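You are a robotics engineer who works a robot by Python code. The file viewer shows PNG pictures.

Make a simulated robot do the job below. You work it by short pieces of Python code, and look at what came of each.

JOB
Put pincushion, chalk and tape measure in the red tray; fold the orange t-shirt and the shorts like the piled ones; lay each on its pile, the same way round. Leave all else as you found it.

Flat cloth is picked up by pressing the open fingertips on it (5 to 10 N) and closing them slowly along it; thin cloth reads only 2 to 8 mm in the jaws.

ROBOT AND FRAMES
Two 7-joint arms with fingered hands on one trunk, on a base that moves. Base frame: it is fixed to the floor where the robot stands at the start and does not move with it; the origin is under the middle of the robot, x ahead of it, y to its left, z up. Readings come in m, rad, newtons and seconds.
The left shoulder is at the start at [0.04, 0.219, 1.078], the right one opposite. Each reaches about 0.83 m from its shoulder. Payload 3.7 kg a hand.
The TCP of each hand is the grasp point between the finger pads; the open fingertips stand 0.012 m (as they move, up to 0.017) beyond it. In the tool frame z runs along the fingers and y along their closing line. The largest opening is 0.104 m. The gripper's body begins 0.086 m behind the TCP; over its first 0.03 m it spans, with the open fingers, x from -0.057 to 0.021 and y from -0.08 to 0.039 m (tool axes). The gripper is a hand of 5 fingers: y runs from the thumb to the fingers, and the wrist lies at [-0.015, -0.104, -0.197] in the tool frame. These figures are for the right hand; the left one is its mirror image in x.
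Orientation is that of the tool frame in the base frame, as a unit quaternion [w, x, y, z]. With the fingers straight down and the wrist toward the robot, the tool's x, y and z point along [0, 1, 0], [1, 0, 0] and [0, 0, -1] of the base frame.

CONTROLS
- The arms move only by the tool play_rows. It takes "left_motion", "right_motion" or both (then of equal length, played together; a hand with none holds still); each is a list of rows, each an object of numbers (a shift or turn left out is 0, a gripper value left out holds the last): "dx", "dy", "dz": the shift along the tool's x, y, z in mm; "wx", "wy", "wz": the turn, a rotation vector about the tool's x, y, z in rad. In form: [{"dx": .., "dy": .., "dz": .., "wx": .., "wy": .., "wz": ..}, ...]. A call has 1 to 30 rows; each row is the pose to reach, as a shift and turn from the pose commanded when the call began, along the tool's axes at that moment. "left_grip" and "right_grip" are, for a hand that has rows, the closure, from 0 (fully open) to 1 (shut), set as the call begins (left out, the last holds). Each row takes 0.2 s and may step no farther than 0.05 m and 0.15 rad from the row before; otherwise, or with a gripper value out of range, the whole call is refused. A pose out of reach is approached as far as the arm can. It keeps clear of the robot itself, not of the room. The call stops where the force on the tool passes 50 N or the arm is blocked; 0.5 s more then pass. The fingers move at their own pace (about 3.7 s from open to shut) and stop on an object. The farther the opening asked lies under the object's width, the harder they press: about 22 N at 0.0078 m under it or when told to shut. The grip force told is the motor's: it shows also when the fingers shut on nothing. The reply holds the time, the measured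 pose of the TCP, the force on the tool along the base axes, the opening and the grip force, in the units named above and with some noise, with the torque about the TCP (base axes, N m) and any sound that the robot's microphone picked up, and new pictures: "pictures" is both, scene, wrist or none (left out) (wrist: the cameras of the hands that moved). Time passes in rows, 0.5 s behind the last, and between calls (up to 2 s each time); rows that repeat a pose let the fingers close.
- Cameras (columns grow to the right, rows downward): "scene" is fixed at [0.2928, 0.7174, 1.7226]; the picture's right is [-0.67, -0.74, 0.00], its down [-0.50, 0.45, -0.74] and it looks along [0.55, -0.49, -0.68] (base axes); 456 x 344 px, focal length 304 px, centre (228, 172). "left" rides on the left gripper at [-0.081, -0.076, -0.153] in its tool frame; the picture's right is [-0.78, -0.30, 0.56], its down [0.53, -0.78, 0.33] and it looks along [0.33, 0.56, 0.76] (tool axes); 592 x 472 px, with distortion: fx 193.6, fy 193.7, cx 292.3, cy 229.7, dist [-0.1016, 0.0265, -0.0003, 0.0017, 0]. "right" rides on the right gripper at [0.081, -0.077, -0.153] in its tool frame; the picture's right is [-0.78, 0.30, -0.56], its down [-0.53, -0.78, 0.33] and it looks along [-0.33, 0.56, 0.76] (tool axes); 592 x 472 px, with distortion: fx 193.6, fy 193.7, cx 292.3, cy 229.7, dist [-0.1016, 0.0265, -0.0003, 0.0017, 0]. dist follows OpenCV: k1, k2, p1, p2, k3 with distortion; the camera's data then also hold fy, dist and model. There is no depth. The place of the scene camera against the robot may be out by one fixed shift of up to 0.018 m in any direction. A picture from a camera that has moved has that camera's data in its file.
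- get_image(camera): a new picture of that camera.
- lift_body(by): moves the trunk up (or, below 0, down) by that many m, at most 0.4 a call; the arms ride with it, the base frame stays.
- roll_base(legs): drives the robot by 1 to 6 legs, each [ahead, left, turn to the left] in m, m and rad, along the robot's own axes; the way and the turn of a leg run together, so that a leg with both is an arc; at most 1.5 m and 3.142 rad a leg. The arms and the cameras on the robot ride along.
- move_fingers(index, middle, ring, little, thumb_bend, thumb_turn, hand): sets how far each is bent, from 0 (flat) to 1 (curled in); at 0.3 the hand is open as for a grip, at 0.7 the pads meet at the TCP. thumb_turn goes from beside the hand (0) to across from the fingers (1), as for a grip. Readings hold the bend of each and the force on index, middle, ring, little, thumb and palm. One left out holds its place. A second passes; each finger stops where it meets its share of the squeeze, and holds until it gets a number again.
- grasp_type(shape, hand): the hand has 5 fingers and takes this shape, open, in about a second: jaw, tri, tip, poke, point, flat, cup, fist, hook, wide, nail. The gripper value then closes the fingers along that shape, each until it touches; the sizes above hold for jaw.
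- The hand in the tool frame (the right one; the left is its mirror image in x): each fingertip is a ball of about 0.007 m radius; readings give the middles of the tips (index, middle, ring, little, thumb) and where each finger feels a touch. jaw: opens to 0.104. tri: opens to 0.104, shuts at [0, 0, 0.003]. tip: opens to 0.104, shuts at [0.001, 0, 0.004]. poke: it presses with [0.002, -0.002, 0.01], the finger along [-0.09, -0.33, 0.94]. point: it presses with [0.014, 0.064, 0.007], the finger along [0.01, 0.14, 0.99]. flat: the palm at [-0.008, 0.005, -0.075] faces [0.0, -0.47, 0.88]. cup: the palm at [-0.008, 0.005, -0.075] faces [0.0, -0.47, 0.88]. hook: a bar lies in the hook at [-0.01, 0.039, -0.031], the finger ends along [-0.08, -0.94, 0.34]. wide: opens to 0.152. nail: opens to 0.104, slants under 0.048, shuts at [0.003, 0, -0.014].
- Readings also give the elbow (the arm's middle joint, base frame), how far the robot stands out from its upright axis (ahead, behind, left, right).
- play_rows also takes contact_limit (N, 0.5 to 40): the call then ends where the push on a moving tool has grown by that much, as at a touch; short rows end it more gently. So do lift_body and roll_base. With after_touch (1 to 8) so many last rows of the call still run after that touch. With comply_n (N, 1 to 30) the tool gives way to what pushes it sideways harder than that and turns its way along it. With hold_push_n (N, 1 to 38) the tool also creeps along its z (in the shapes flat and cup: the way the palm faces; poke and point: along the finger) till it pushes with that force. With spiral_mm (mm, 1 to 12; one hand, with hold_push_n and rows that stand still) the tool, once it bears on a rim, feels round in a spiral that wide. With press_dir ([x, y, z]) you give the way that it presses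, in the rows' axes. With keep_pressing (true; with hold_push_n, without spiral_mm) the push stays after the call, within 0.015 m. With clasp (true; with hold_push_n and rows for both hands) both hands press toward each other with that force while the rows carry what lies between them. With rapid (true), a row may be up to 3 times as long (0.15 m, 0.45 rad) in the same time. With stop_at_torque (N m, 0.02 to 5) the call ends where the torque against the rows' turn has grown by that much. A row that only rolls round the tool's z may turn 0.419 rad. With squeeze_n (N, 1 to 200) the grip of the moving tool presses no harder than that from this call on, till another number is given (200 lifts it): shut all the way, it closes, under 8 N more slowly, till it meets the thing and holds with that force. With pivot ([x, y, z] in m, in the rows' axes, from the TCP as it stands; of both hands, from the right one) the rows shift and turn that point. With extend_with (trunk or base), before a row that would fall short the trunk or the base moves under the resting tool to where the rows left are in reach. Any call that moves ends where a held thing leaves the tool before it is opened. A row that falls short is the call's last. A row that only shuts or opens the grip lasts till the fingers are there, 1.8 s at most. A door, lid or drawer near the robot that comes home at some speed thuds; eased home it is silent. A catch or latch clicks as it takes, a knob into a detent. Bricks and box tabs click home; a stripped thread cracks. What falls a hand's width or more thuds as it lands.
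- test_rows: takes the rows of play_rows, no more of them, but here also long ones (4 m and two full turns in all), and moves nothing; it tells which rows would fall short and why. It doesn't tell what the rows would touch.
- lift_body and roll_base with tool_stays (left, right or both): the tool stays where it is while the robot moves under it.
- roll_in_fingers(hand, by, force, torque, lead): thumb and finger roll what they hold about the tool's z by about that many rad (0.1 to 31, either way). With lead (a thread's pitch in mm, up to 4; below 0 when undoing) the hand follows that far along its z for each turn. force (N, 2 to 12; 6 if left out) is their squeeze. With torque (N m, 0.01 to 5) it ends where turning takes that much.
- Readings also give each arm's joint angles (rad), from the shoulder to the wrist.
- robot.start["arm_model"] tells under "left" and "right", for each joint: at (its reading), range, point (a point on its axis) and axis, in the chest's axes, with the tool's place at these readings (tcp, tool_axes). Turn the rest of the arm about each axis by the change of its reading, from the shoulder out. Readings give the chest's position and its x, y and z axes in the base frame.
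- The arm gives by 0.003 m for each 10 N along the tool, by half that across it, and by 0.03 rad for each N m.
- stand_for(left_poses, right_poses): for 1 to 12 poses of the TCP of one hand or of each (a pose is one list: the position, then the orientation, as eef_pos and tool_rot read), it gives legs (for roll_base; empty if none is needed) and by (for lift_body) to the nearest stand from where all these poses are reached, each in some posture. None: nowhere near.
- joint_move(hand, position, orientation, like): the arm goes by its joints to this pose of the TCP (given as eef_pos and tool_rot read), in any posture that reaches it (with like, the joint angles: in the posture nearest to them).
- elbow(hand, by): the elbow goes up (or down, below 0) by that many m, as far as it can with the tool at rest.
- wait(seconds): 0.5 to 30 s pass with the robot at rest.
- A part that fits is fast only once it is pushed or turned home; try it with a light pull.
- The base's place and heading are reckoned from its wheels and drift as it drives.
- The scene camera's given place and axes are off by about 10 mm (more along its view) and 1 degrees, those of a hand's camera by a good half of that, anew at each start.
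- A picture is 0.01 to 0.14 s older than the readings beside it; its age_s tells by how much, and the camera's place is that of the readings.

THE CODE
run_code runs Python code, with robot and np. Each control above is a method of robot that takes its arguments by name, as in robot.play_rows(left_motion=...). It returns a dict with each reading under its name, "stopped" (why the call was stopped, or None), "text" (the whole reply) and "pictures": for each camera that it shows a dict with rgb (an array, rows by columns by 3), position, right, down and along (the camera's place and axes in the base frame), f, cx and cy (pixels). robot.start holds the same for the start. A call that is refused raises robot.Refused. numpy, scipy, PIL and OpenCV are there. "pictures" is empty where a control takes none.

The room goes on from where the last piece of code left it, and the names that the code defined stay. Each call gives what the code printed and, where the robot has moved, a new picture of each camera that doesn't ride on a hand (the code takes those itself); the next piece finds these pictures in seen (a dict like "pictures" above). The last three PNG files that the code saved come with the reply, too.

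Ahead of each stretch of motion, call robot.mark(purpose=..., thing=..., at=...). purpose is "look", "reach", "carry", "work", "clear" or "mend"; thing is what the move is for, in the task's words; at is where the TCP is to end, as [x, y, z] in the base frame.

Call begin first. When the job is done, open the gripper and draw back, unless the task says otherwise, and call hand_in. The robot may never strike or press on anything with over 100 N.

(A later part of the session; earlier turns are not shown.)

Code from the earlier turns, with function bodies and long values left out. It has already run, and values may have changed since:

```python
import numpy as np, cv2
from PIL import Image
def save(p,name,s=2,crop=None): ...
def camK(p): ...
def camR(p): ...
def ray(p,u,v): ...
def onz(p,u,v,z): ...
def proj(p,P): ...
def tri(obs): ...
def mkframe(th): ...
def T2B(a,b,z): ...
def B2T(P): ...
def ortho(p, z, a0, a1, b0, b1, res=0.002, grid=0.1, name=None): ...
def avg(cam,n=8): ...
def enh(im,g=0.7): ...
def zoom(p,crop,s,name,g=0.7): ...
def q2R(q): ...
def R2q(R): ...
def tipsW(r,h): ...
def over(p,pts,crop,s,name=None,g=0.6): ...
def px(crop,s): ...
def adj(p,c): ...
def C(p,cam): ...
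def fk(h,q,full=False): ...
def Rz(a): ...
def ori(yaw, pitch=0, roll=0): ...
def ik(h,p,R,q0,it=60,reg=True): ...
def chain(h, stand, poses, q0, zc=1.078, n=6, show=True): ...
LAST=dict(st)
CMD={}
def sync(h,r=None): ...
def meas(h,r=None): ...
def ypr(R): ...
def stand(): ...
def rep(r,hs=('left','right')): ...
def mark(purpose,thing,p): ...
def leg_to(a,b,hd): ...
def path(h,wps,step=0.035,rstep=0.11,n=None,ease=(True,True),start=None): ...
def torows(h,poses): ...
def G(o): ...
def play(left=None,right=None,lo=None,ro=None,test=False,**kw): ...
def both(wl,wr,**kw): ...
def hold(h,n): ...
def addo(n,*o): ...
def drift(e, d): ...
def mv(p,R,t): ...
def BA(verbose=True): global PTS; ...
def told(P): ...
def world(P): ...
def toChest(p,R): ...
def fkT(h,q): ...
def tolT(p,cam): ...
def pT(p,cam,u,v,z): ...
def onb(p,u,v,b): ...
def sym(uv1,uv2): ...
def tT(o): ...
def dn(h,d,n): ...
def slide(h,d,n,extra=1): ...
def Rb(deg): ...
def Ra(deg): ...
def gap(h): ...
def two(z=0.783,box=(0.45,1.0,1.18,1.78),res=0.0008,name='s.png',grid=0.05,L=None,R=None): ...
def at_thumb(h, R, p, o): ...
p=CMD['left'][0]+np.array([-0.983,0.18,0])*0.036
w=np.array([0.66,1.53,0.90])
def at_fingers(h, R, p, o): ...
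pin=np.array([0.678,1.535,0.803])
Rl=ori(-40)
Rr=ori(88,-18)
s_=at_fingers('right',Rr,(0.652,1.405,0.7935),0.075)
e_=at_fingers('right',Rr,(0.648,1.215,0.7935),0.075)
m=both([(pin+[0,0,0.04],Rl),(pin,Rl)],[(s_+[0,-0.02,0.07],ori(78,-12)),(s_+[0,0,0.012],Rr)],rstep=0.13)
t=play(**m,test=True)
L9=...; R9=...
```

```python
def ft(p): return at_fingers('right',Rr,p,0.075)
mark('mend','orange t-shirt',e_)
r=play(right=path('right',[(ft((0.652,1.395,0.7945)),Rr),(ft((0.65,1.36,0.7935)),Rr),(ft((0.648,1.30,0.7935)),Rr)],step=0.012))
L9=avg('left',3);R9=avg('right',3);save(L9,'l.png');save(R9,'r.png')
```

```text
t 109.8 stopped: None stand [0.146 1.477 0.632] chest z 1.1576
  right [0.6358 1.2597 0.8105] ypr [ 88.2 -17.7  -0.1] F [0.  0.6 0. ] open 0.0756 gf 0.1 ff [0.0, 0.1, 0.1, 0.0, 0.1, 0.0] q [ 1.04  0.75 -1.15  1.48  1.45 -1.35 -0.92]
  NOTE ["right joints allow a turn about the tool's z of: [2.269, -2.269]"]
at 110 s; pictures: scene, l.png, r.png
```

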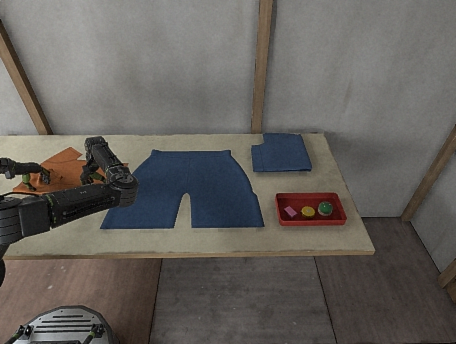

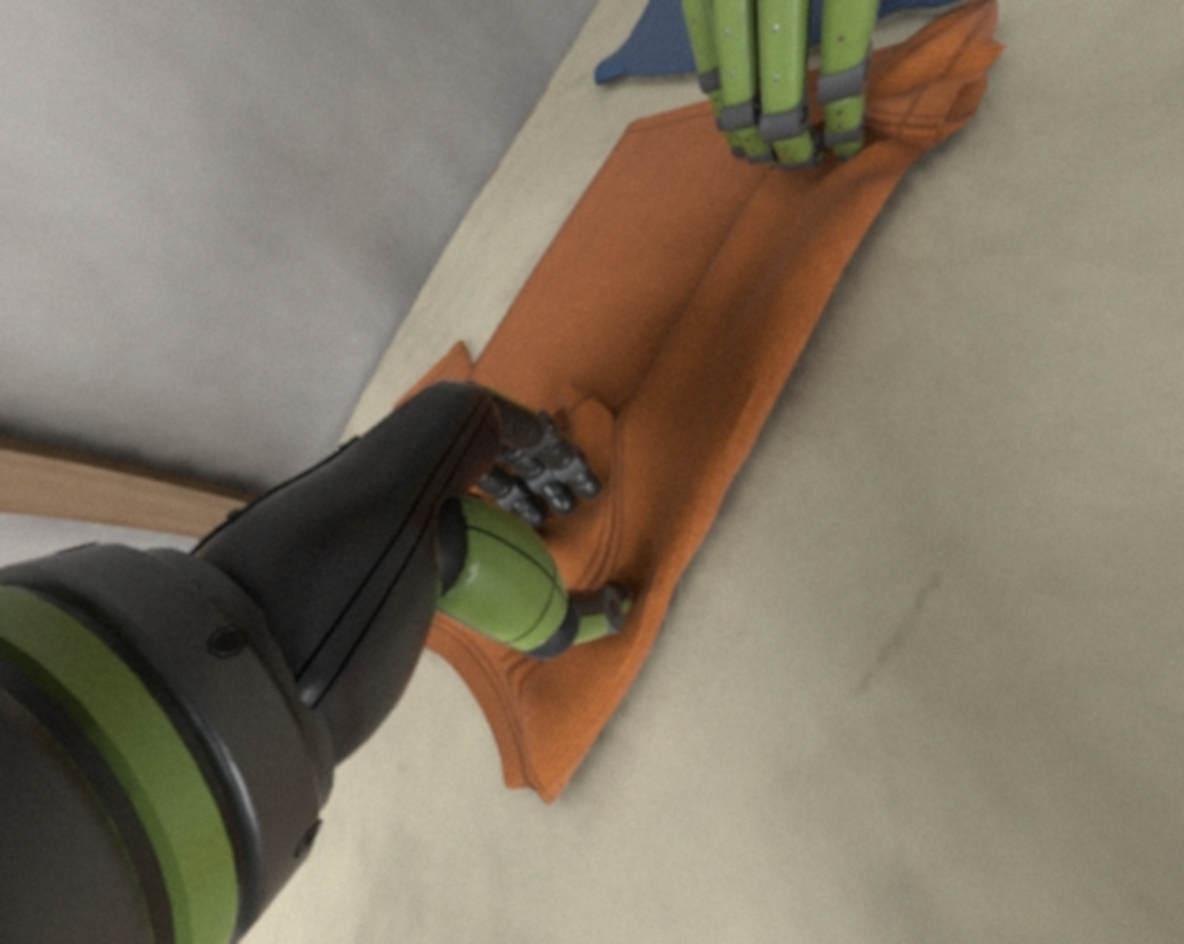

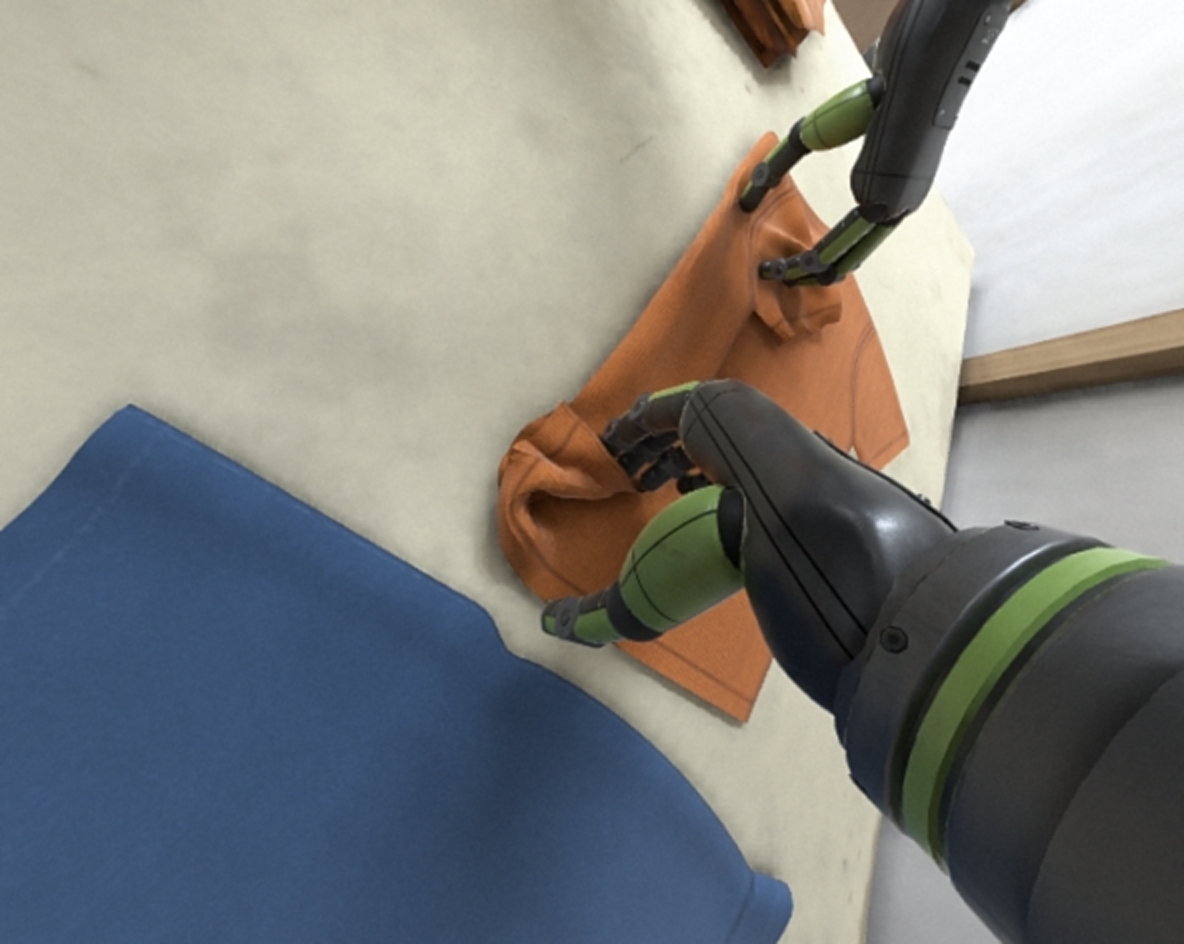

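```python
zoom(R9,(230,170,370,330),7,'s0.png')
mark('mend','orange t-shirt',ft((0.66,1.21,0.83)))
r=play(right=path('right',[(ft((0.652,1.26,0.7935)),Rr),(ft((0.659,1.218,0.7935)),Rr)],step=0.012))
L9=avg('left',3);R9=avg('right',3);save(L9,'l.png');save(R9,'r.png')
```

```text
t 112.4 stopped: None stand [0.146 1.477 0.632] chest z 1.1569
  right [0.6463 1.1782 0.8105] ypr [ 88.1 -17.5  -0.1] F [ 0.2  1.7 -0.1] open 0.0742 gf 0.1 ff [0.0, 0.1, 0.0, 0.0, 0.1, 0.0] q [ 1.04  0.86 -1.14  1.35  1.54 -1.37 -1.14]
  NOTE ["right joints allow a turn about the tool's z of: [2.618, -2.094]"]
at 112 s; pictures: scene, s0.png, l.png, r.png
```

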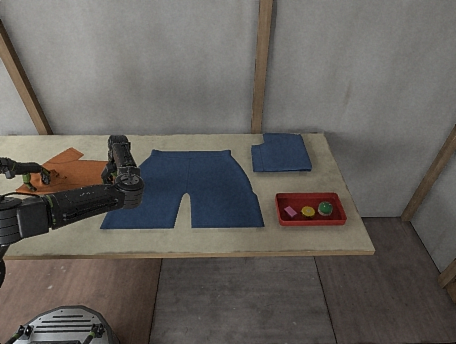

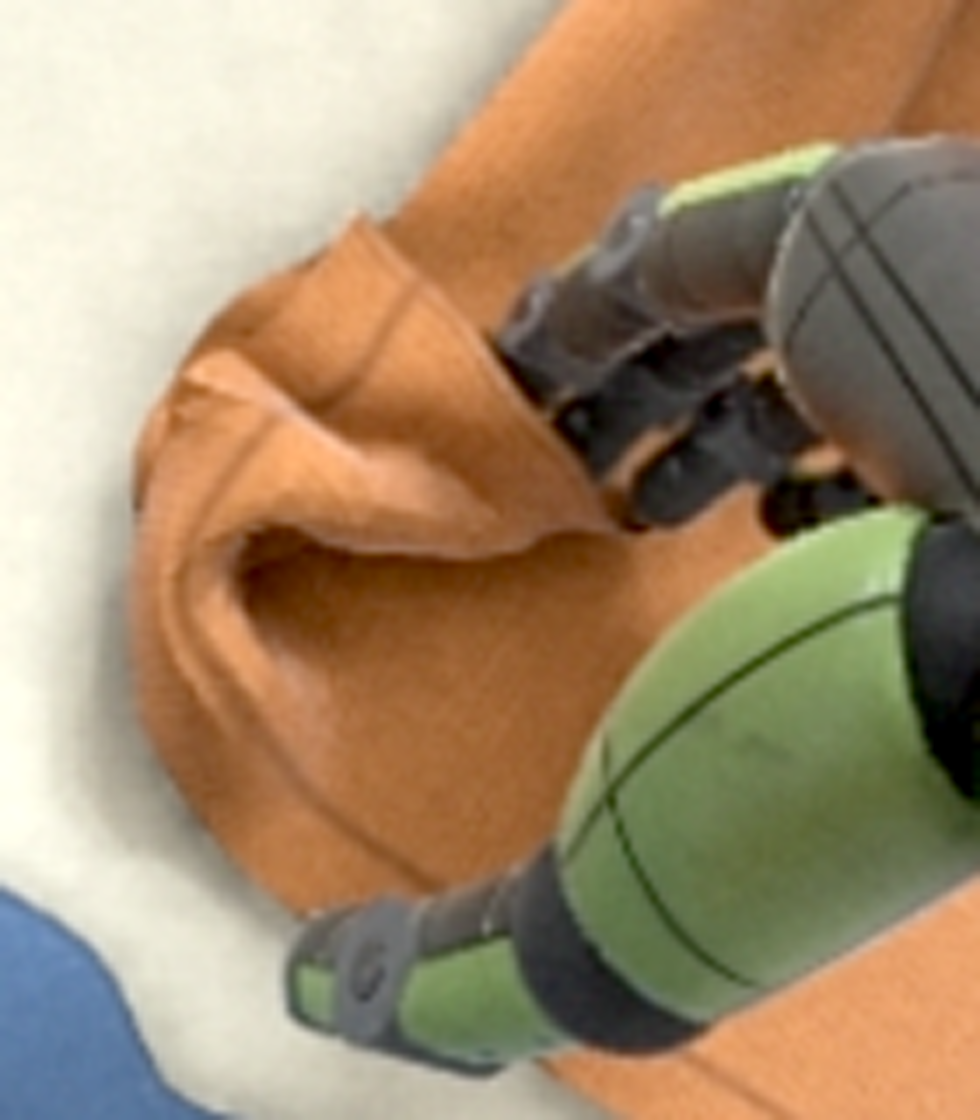

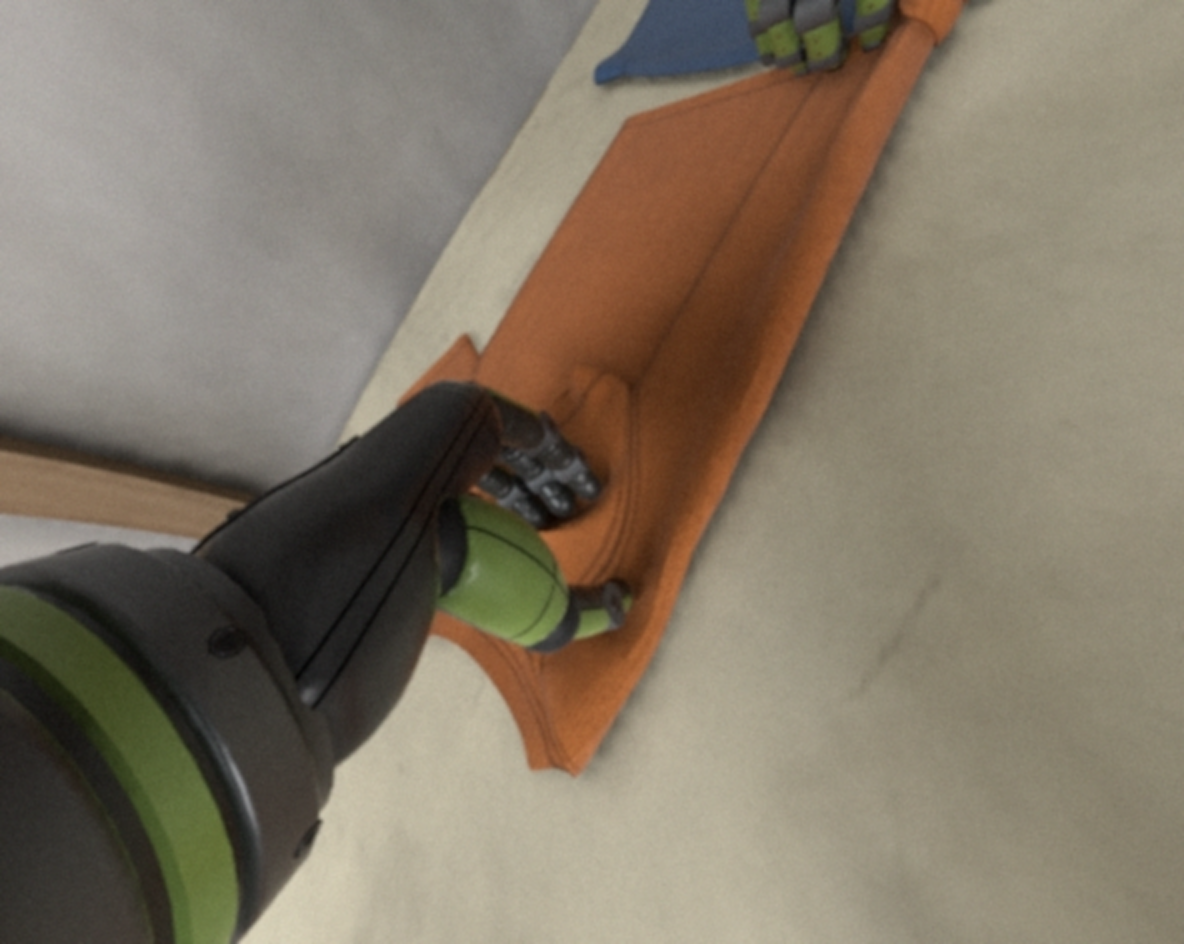

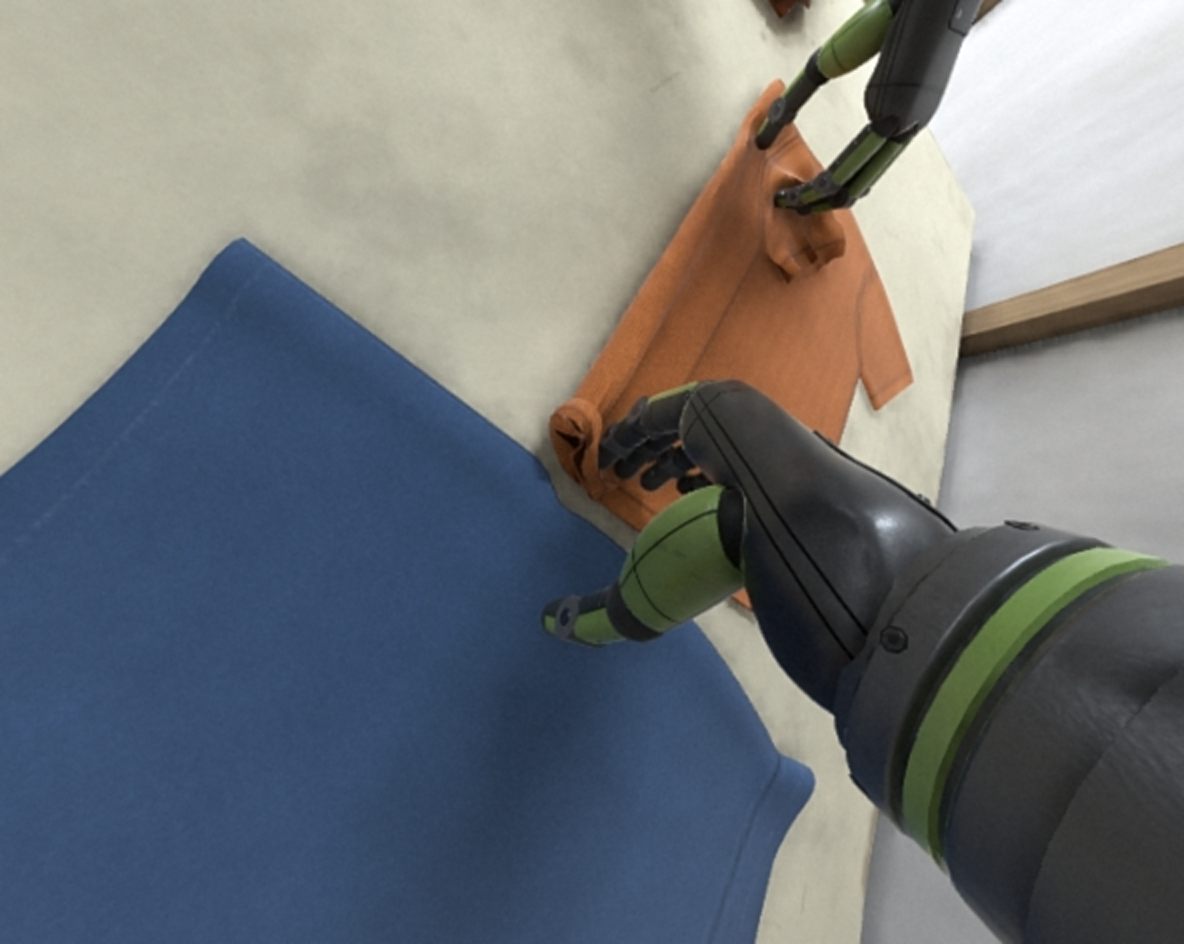

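```python
mark('clear','orange t-shirt',(0.70,1.20,0.92))
pl=CMD['left'][0];pr=CMD['right'][0]
wl=[(pl+[0,0,0.045],None),((0.72,1.56,0.93),ori(-25,5))]
wr=[(pr+[0.004,0.004,0.045],None),((0.70,1.17,0.92),ori(45,0))]
r=play(**both(wl,wr,step=0.025),lo=0.046,ro=0.046)
L9=avg('left',6);R9=avg('right',8);save(L9,'l.png');two(z=0.785,box=(0.5,1.0,1.13,1.73));zoom(R9,(130,150,330,330),6,'r.png',0.9)
```

```text
t 115.3 stopped: None stand [0.146 1.477 0.632] chest z 1.1591
  left [0.7211 1.5601 0.9295] ypr [-25.1   4.8  -0. ] F [ 0.1 -0.   0. ] open 0.0476 gf 0.1 ff [0.0, 0.0, 0.1, 0.0, 0.0, 0.1] q [ 1.1   0.53 -1.03  1.67  0.82 -1.23  0.52]
  right [0.7006 1.1701 0.9197] ypr [45.2  0.1  0.1] F [-0.3  0.2  0.2] open 0.0456 gf 0.0 ff [0.0, 0.0, 0.1, 0.0, 0.0, 0.0] q [ 1.07  1.   -0.96  1.46  1.57 -1.13 -0.47]
  NOTE ["left joints allow a turn about the tool's z of: [1.92, -2.618]", "right joints allow a turn about the tool's z of: [3.491, -1.396]"]
at 115 s; pictures: scene, l.png, s.png, r.png
```

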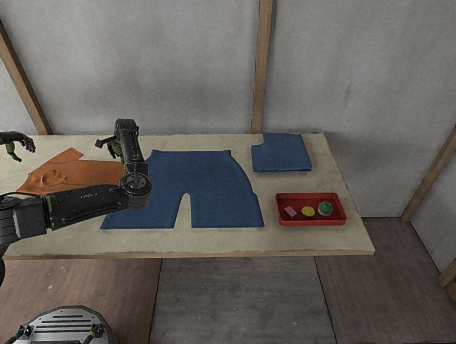

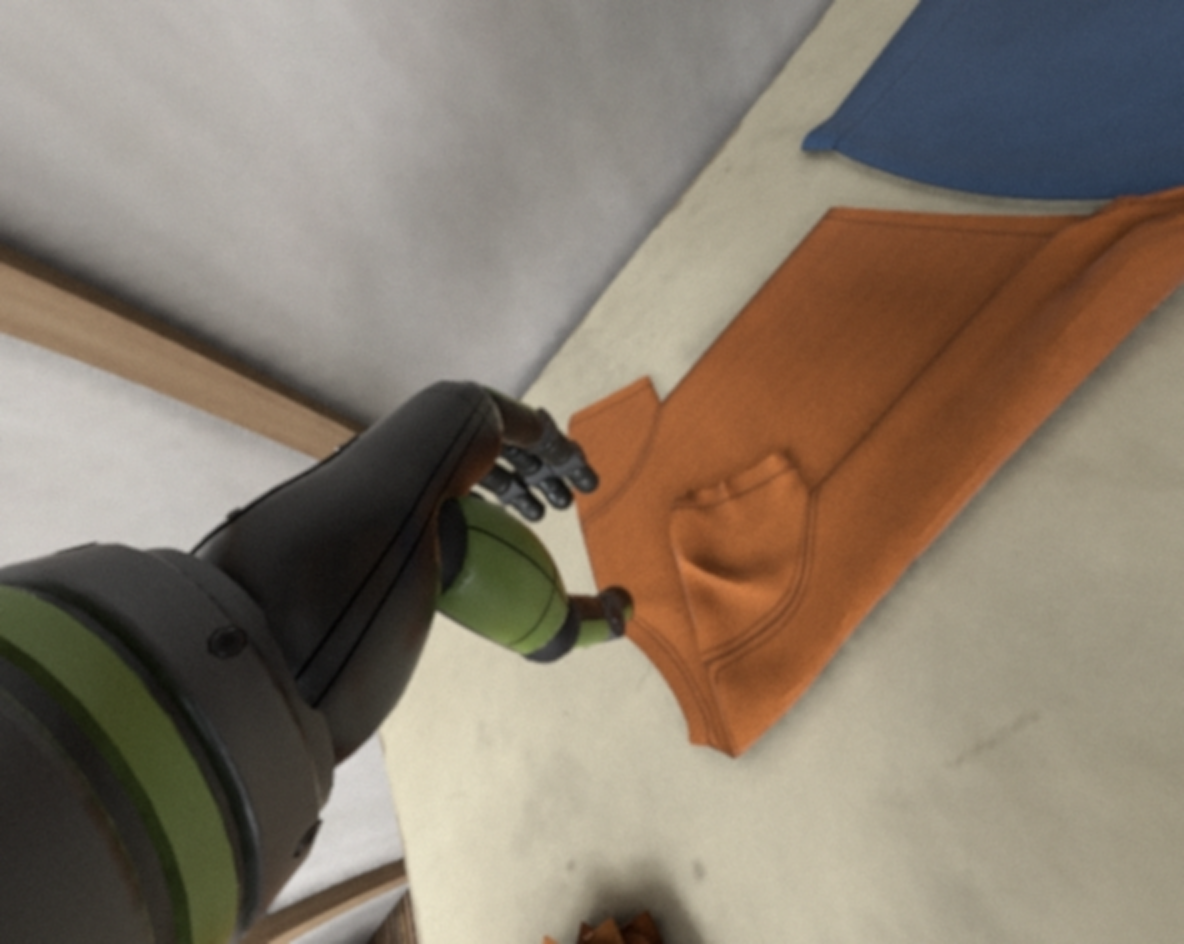

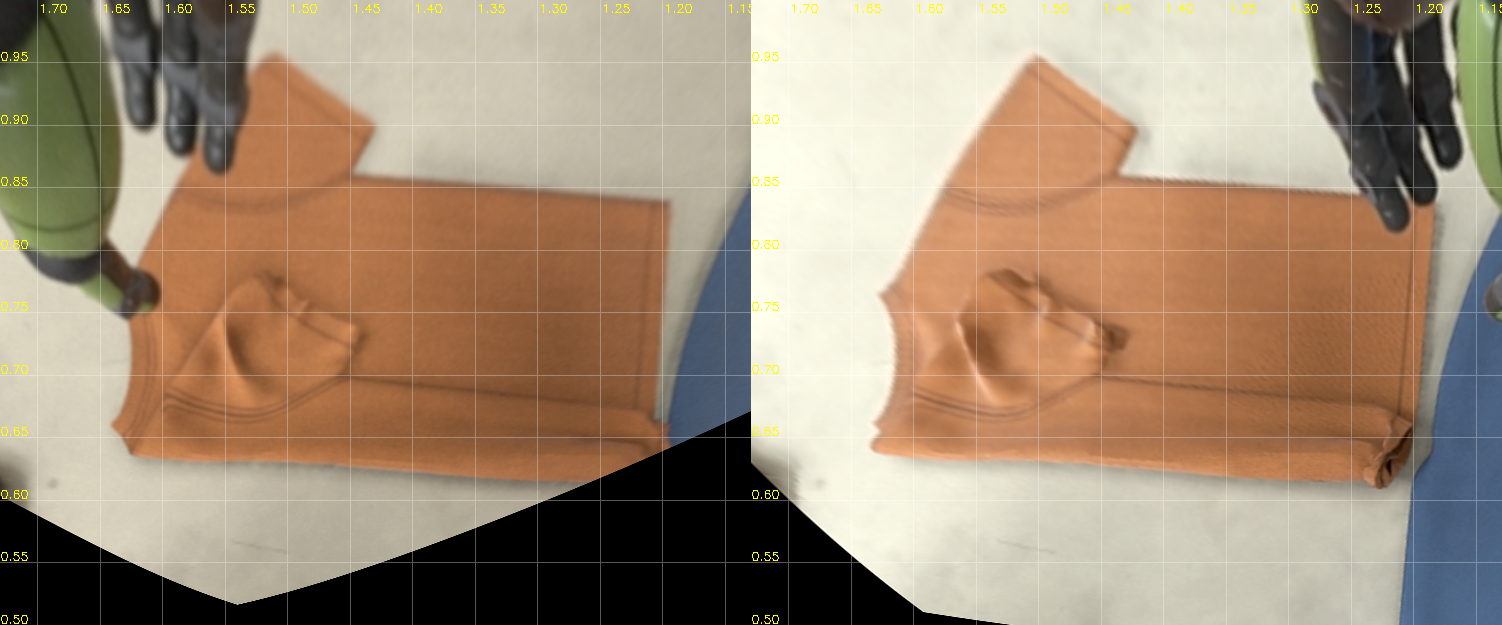

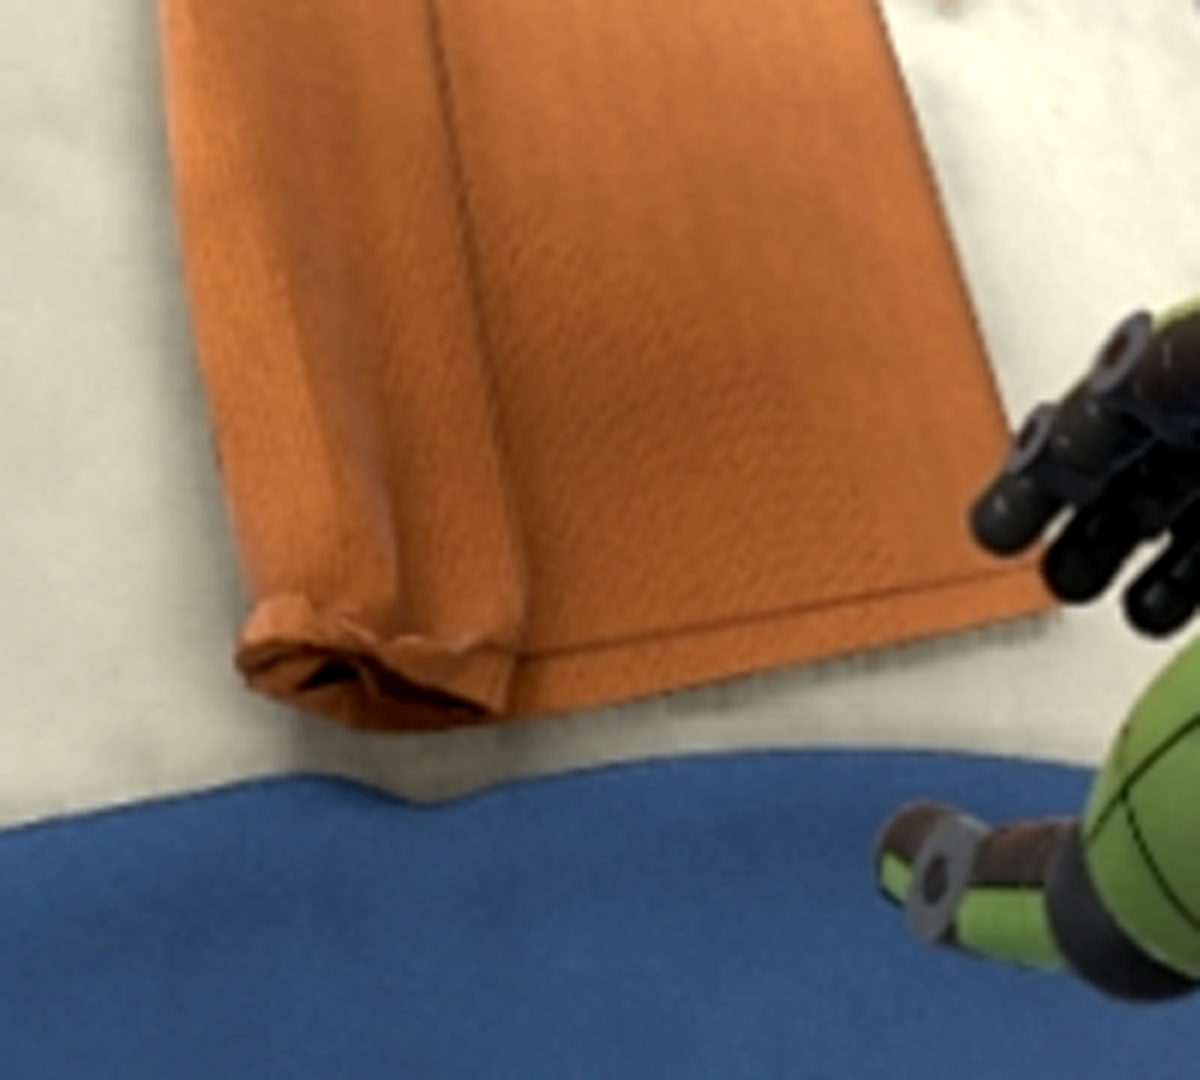

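```python
mark('reach','orange t-shirt',(0.82,1.49,0.93))
r=rep(robot.roll_base(legs=[leg_to(0.245,1.41,0.63)]));sync('left');sync('right')
L9=avg('left',6);R9=avg('right',6);two(z=0.780,box=(0.55,1.0,1.13,1.73),grid=0.02);S9=avg('scene',3);save(S9,'l.png',2)
```

```text
t 117.1 stopped: None stand [0.245 1.413 0.403] chest z 1.1591
  left [0.8169 1.4927 0.9289] ypr [-25.1   4.8  -0. ] F [0.4 0.3 0.2] open 0.0476 gf 0.0 ff [0.0, 0.0, 0.0, 0.0, 0.0, 0.0] q [ 1.1   0.53 -1.03  1.67  0.82 -1.23  0.52]
  right [0.7964 1.1034 0.9201] ypr [45.2  0.1  0.1] F [-0.2  0.2  0.3] open 0.0456 gf 0.0 ff [0.1, 0.0, 0.0, 0.0, 0.0, 0.0] q [ 1.07  1.   -0.96  1.46  1.57 -1.13 -0.47]
at 117 s; pictures: scene, s.png, l.png
```

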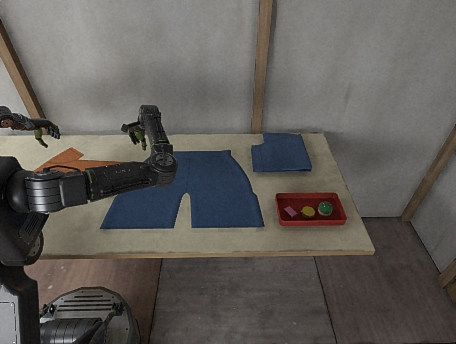

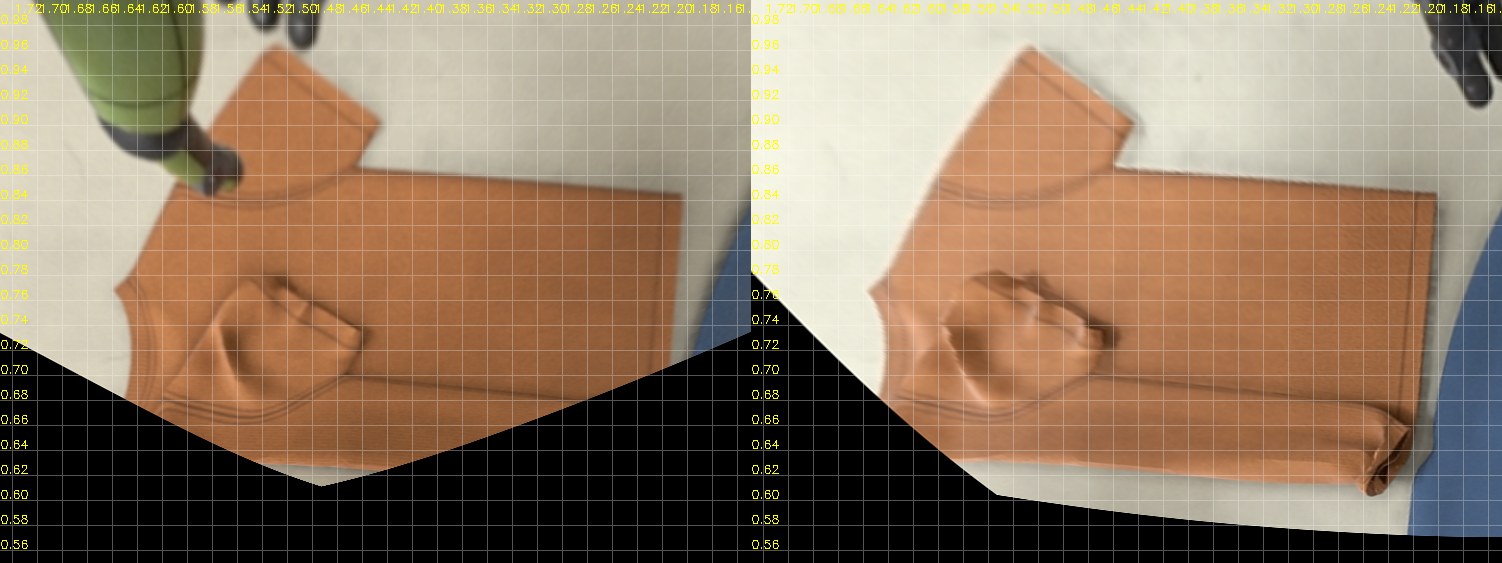

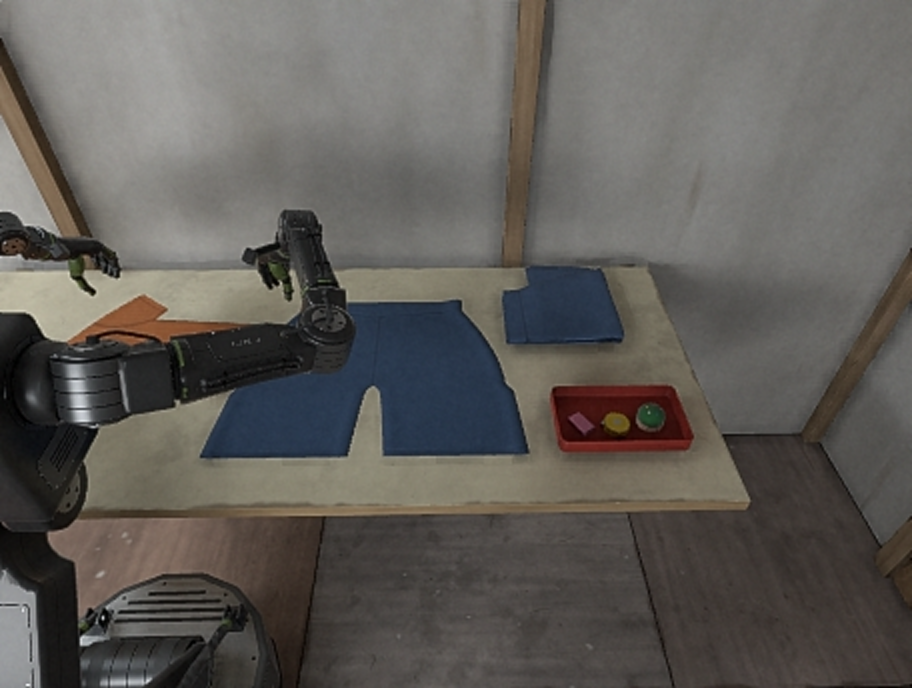

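```python
gl=np.array([0.917,1.503,0.799]);gr=np.array([0.816,1.220,0.799]);Rl=ori(0);Rr=ori(-4)
mark('reach','orange t-shirt',gl)
m=both([(gl+[-0.01,0,0.05],ori(-3,1)),(gl,Rl)],[(gr+[0,-0.015,0.05],ori(4)),(gr,Rr)],rstep=0.13);t=play(**m,test=True)
assert 'short' not in t['text']
r=play(**m,lo=0.043,ro=0.043)
r=play(left=dn('left',0.004,2)+[dn('left',0.004,1)[0]]*2,right=dn('right',0.004,2)+[dn('right',0.004,1)[0]]*2,hold_push_n=7)
L9=avg('left',2);R9=avg('right',2)
a=over(L9,[],(200,130,400,360),3,g=0.9);b=over(R9,[],(200,130,400,360),3,g=0.9)
r=play(left=slide('left',-0.017,7,2),right=slide('right',-0.017,7,2),lo=0.0,ro=0.0,hold_push_n=7)
print(gap('left'),gap('right'))
L9=avg('left',4);R9=avg('right',4)
c=over(L9,[],(200,130,400,360),3,g=0.9);d=over(R9,[],(200,130,400,360),3,g=0.9)
Image.fromarray(np.vstack([np.hstack([a,b]),np.hstack([c,d])])).save('l.png');two(z=0.780,box=(0.55,1.0,1.13,1.73))
```

```text
TEST every row is in reach
left fingertips at the last pose, as now bent (base frame): [[1.706, 0.479, 0.796], [1.717, 0.491, 0.797], [1.729, 0.503, 0.799], [1.74, 0.514, 0.812], [1.664, 0.524, 0.796]]
right fingertips at the last pose, as now bent (base frame): [[1.448, 0.342, 0.795], [1.436, 0.331, 0.795], [1.424, 0.318, 0.799], [1.415, 0.306, 0.811], [1.401, 0.382, 0.796]]
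t 119.4 stopped: None stand [0.245 1.412 0.403] chest z 1.1585
  left [0.9167 1.5024 0.7992] ypr [-0.4  0.2 -0.2] F [ 0.2 -0.1  0.3] open 0.0422 gf 0.1 ff [0.0, 0.0, 0.1, 0.0, 0.0, 0.0] q [ 1.07  0.18 -1.07  0.92  0.54 -1.03  0.72]
  right [0.8166 1.22   0.7989] ypr [-3.7 -0.1  0.1] F [0.2 0.3 0.3] open 0.044 gf 0.0 ff [0.1, 0.0, 0.0, 0.0, 0.0, 0.0] q [ 0.92  0.67 -1.14  1.59  0.55 -1.18  1.  ]
  NOTE ["left joints allow a turn about the tool's z of: [0.873, -0.698]", "right joints allow a turn about the tool's z of: [1.92, -1.92]"]
t 120.7 stopped: None stand [0.245 1.413 0.403] chest z 1.1586
  left [0.918  1.5026 0.7909] ypr [ 0.2  0.2 -0.2] F [-0.3  0.9  7.6] open 0.0428 gf 0.1 ff [0.1, 0.1, 0.0, 0.0, 0.0, 0.0] q [ 1.06  0.17 -1.07  0.88  0.53 -1.    0.72]
  right [0.8168 1.22   0.7915] ypr [-4.2 -0.2  0.2] F [-0.4 -0.3  7.4] open 0.0442 gf 0.2 ff [0.0, 0.0, 0.0, 0.0, 0.1, 0.0] q [ 0.91  0.66 -1.14  1.57  0.54 -1.16  1.  ]
  NOTE ["left joints allow a turn about the tool's z of: [0.873, -0.698]", "right joints allow a turn about the tool's z of: [1.92, -1.92]"]
  resync left off 0.0042 0.005
  resync right off 0.0036 0.006
t 123.0 stopped: None stand [0.245 1.412 0.403] chest z 1.1586
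  left [0.9014 1.5027 0.7917] ypr [ 0.2  0.3 -0.2] F [0.4 0.6 8.3] open 0.0 gf 22.5 ff [0.1, 0.0, 0.0, 0.0, 0.1, 0.1] q [ 1.02  0.22 -1.08  1.01  0.5  -1.06  0.77]
  right [0.7998 1.2221 0.7923] ypr [-4.2  0.1  0.3] F [-1.2  0.6  7.1] open 0.0 gf 22.0 ff [0.1, 0.0, 0.0, 0.0, 0.0, 0.0] q [ 0.88  0.69 -1.14  1.65  0.51 -1.19  1.04]
  NOTE ["left joints allow a turn about the tool's z of: [1.047, -0.873]", "right joints allow a turn about the tool's z of: [2.269, -2.094]"]
  resync left off 0.0009 0.002
  resync right off 0.0012 0.006
(array([0.0163, 0.0164]), array([ 0.0003, -0.0114,  0.0043])) (array([0.0155, 0.0152]), array([-0.0017, -0.0098,  0.0029]))
at 123 s; pictures: scene, l.png, s.png
```

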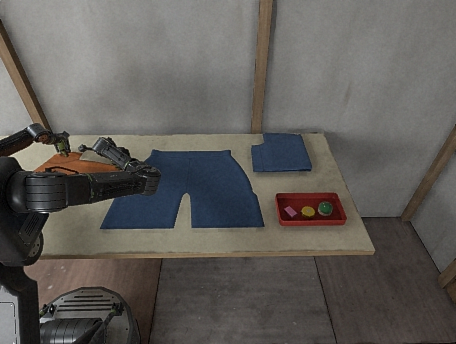

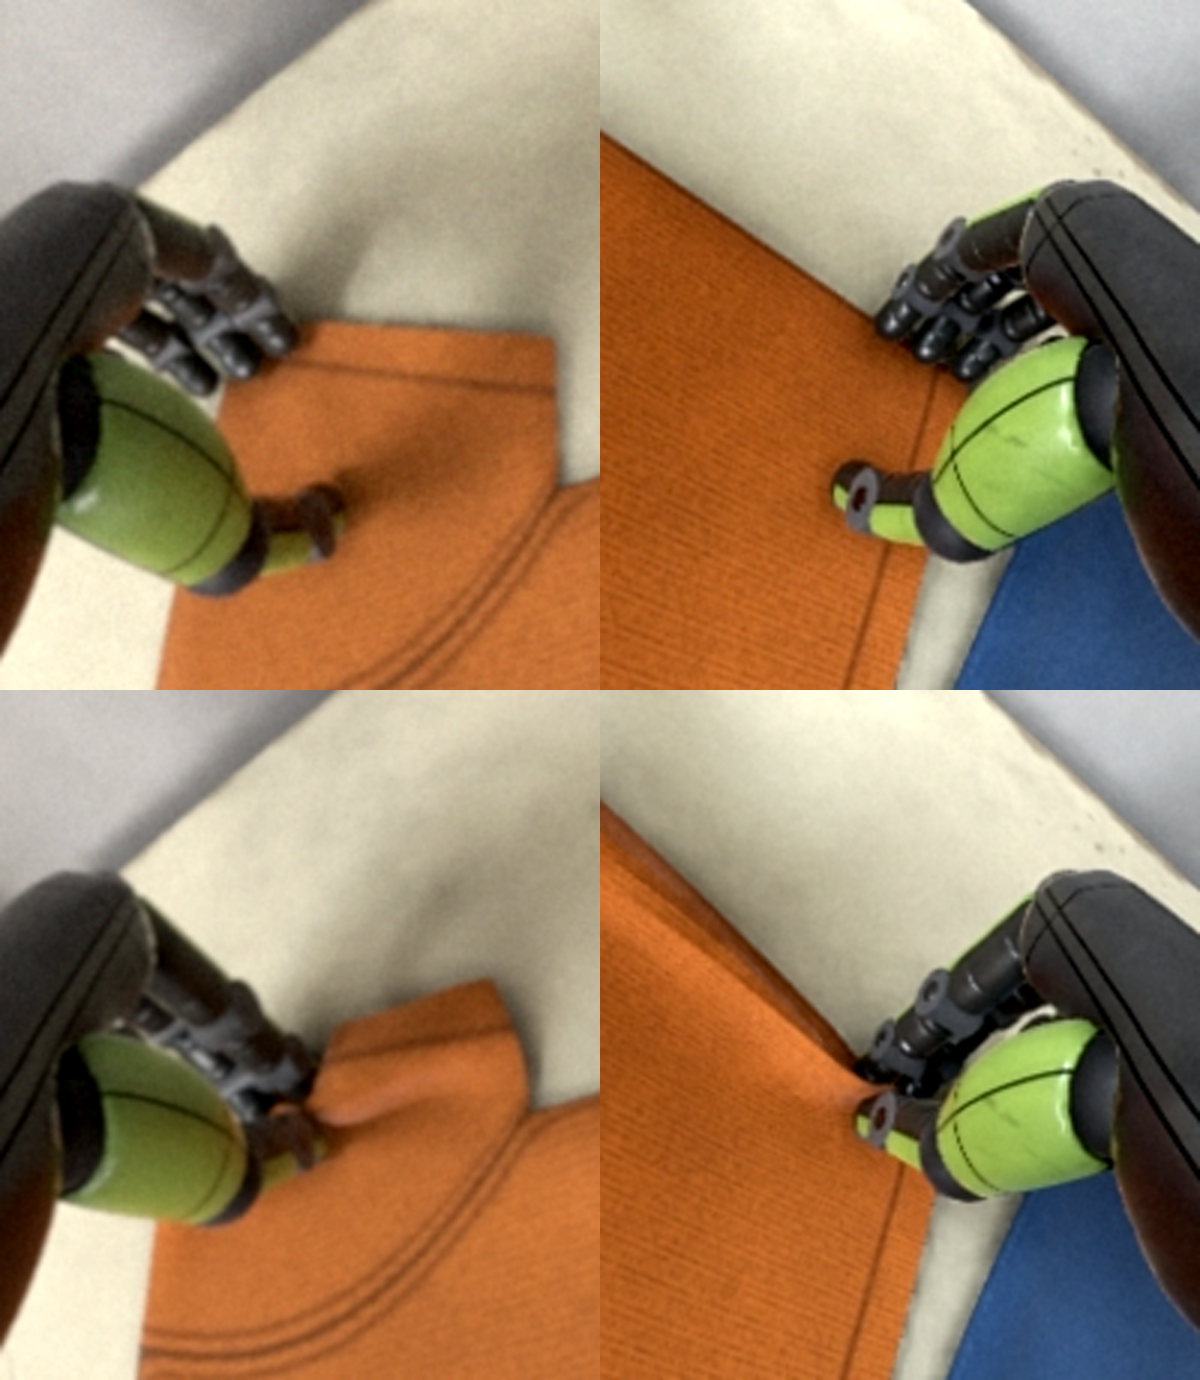

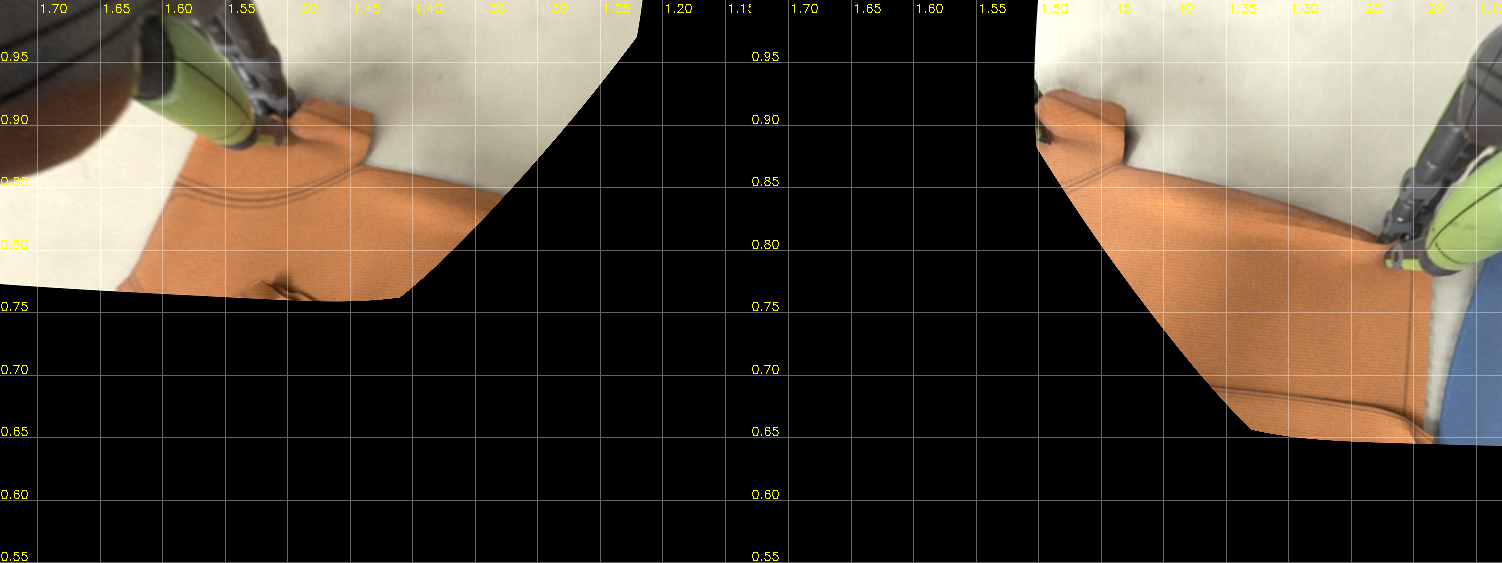

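```python
for h in('left','right'): CMD[h]=(CMD[h][0]-[0,0,0.0035],CMD[h][1])
mark('work','orange t-shirt',(0.70,1.52,0.812))
wl=[((0.889,1.504,0.828),ori(0,6)),((0.845,1.508,0.864),ori(-2,15)),((0.79,1.512,0.877),ori(-4,24))]
wr=[((0.797,1.222,0.804),ori(-4,6)),((0.786,1.223,0.814),ori(-4,15)),((0.771,1.224,0.817),ori(-4,24))]
m=both(wl,wr,step=0.018);t=play(**m,test=True);assert 'short' not in t['text']
r=play(**m);print(gap('left'),gap('right'))
L9=avg('left',3);R9=avg('right',3);save(L9,'l.png');save(R9,'r.png')
```

```text
TEST every row is in reach
left fingertips at the last pose, as now bent (base frame): [[1.596, 0.588, 0.874], [1.608, 0.602, 0.873], [1.618, 0.616, 0.876], [1.627, 0.627, 0.888], [1.593, 0.601, 0.869]]
right fingertips at the last pose, as now bent (base frame): [[1.398, 0.394, 0.814], [1.387, 0.383, 0.814], [1.37, 0.374, 0.816], [1.358, 0.366, 0.829], [1.385, 0.397, 0.81]]
t 126.1 stopped: None stand [0.245 1.412 0.403] chest z 1.1591
  left [0.7893 1.5127 0.8759] ypr [-4.3 23.6  0.5] F [ 0.6 -0.1  0.4] open 0.0 gf 21.5 ff [0.0, 0.0, 0.1, 0.1, 0.1, 0.1] q [ 0.77  0.59 -1.09  1.96  0.03 -1.24  1.12]
  right [0.7706 1.2232 0.8169] ypr [-3.5 23.9 -0.2] F [0.1 1.1 1. ] open 0.0 gf 22.0 ff [0.1, 0.0, 0.1, 0.0, 0.0, 0.1] q [ 0.65  0.81 -1.14  1.97 -0.12 -1.15  1.37]
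  NOTE ["left joints allow a turn about the tool's z of: [4.189, -1.571]", "right joints allow a turn about the tool's z of: [1.92, -1.222]"]
(array([0.0149, 0.0167]), array([-0.0006, -0.0103,  0.0042])) (array([0.0132, 0.0157]), array([-0.0001, -0.0089,  0.0022]))
at 126 s; pictures: scene, l.png, r.png
```

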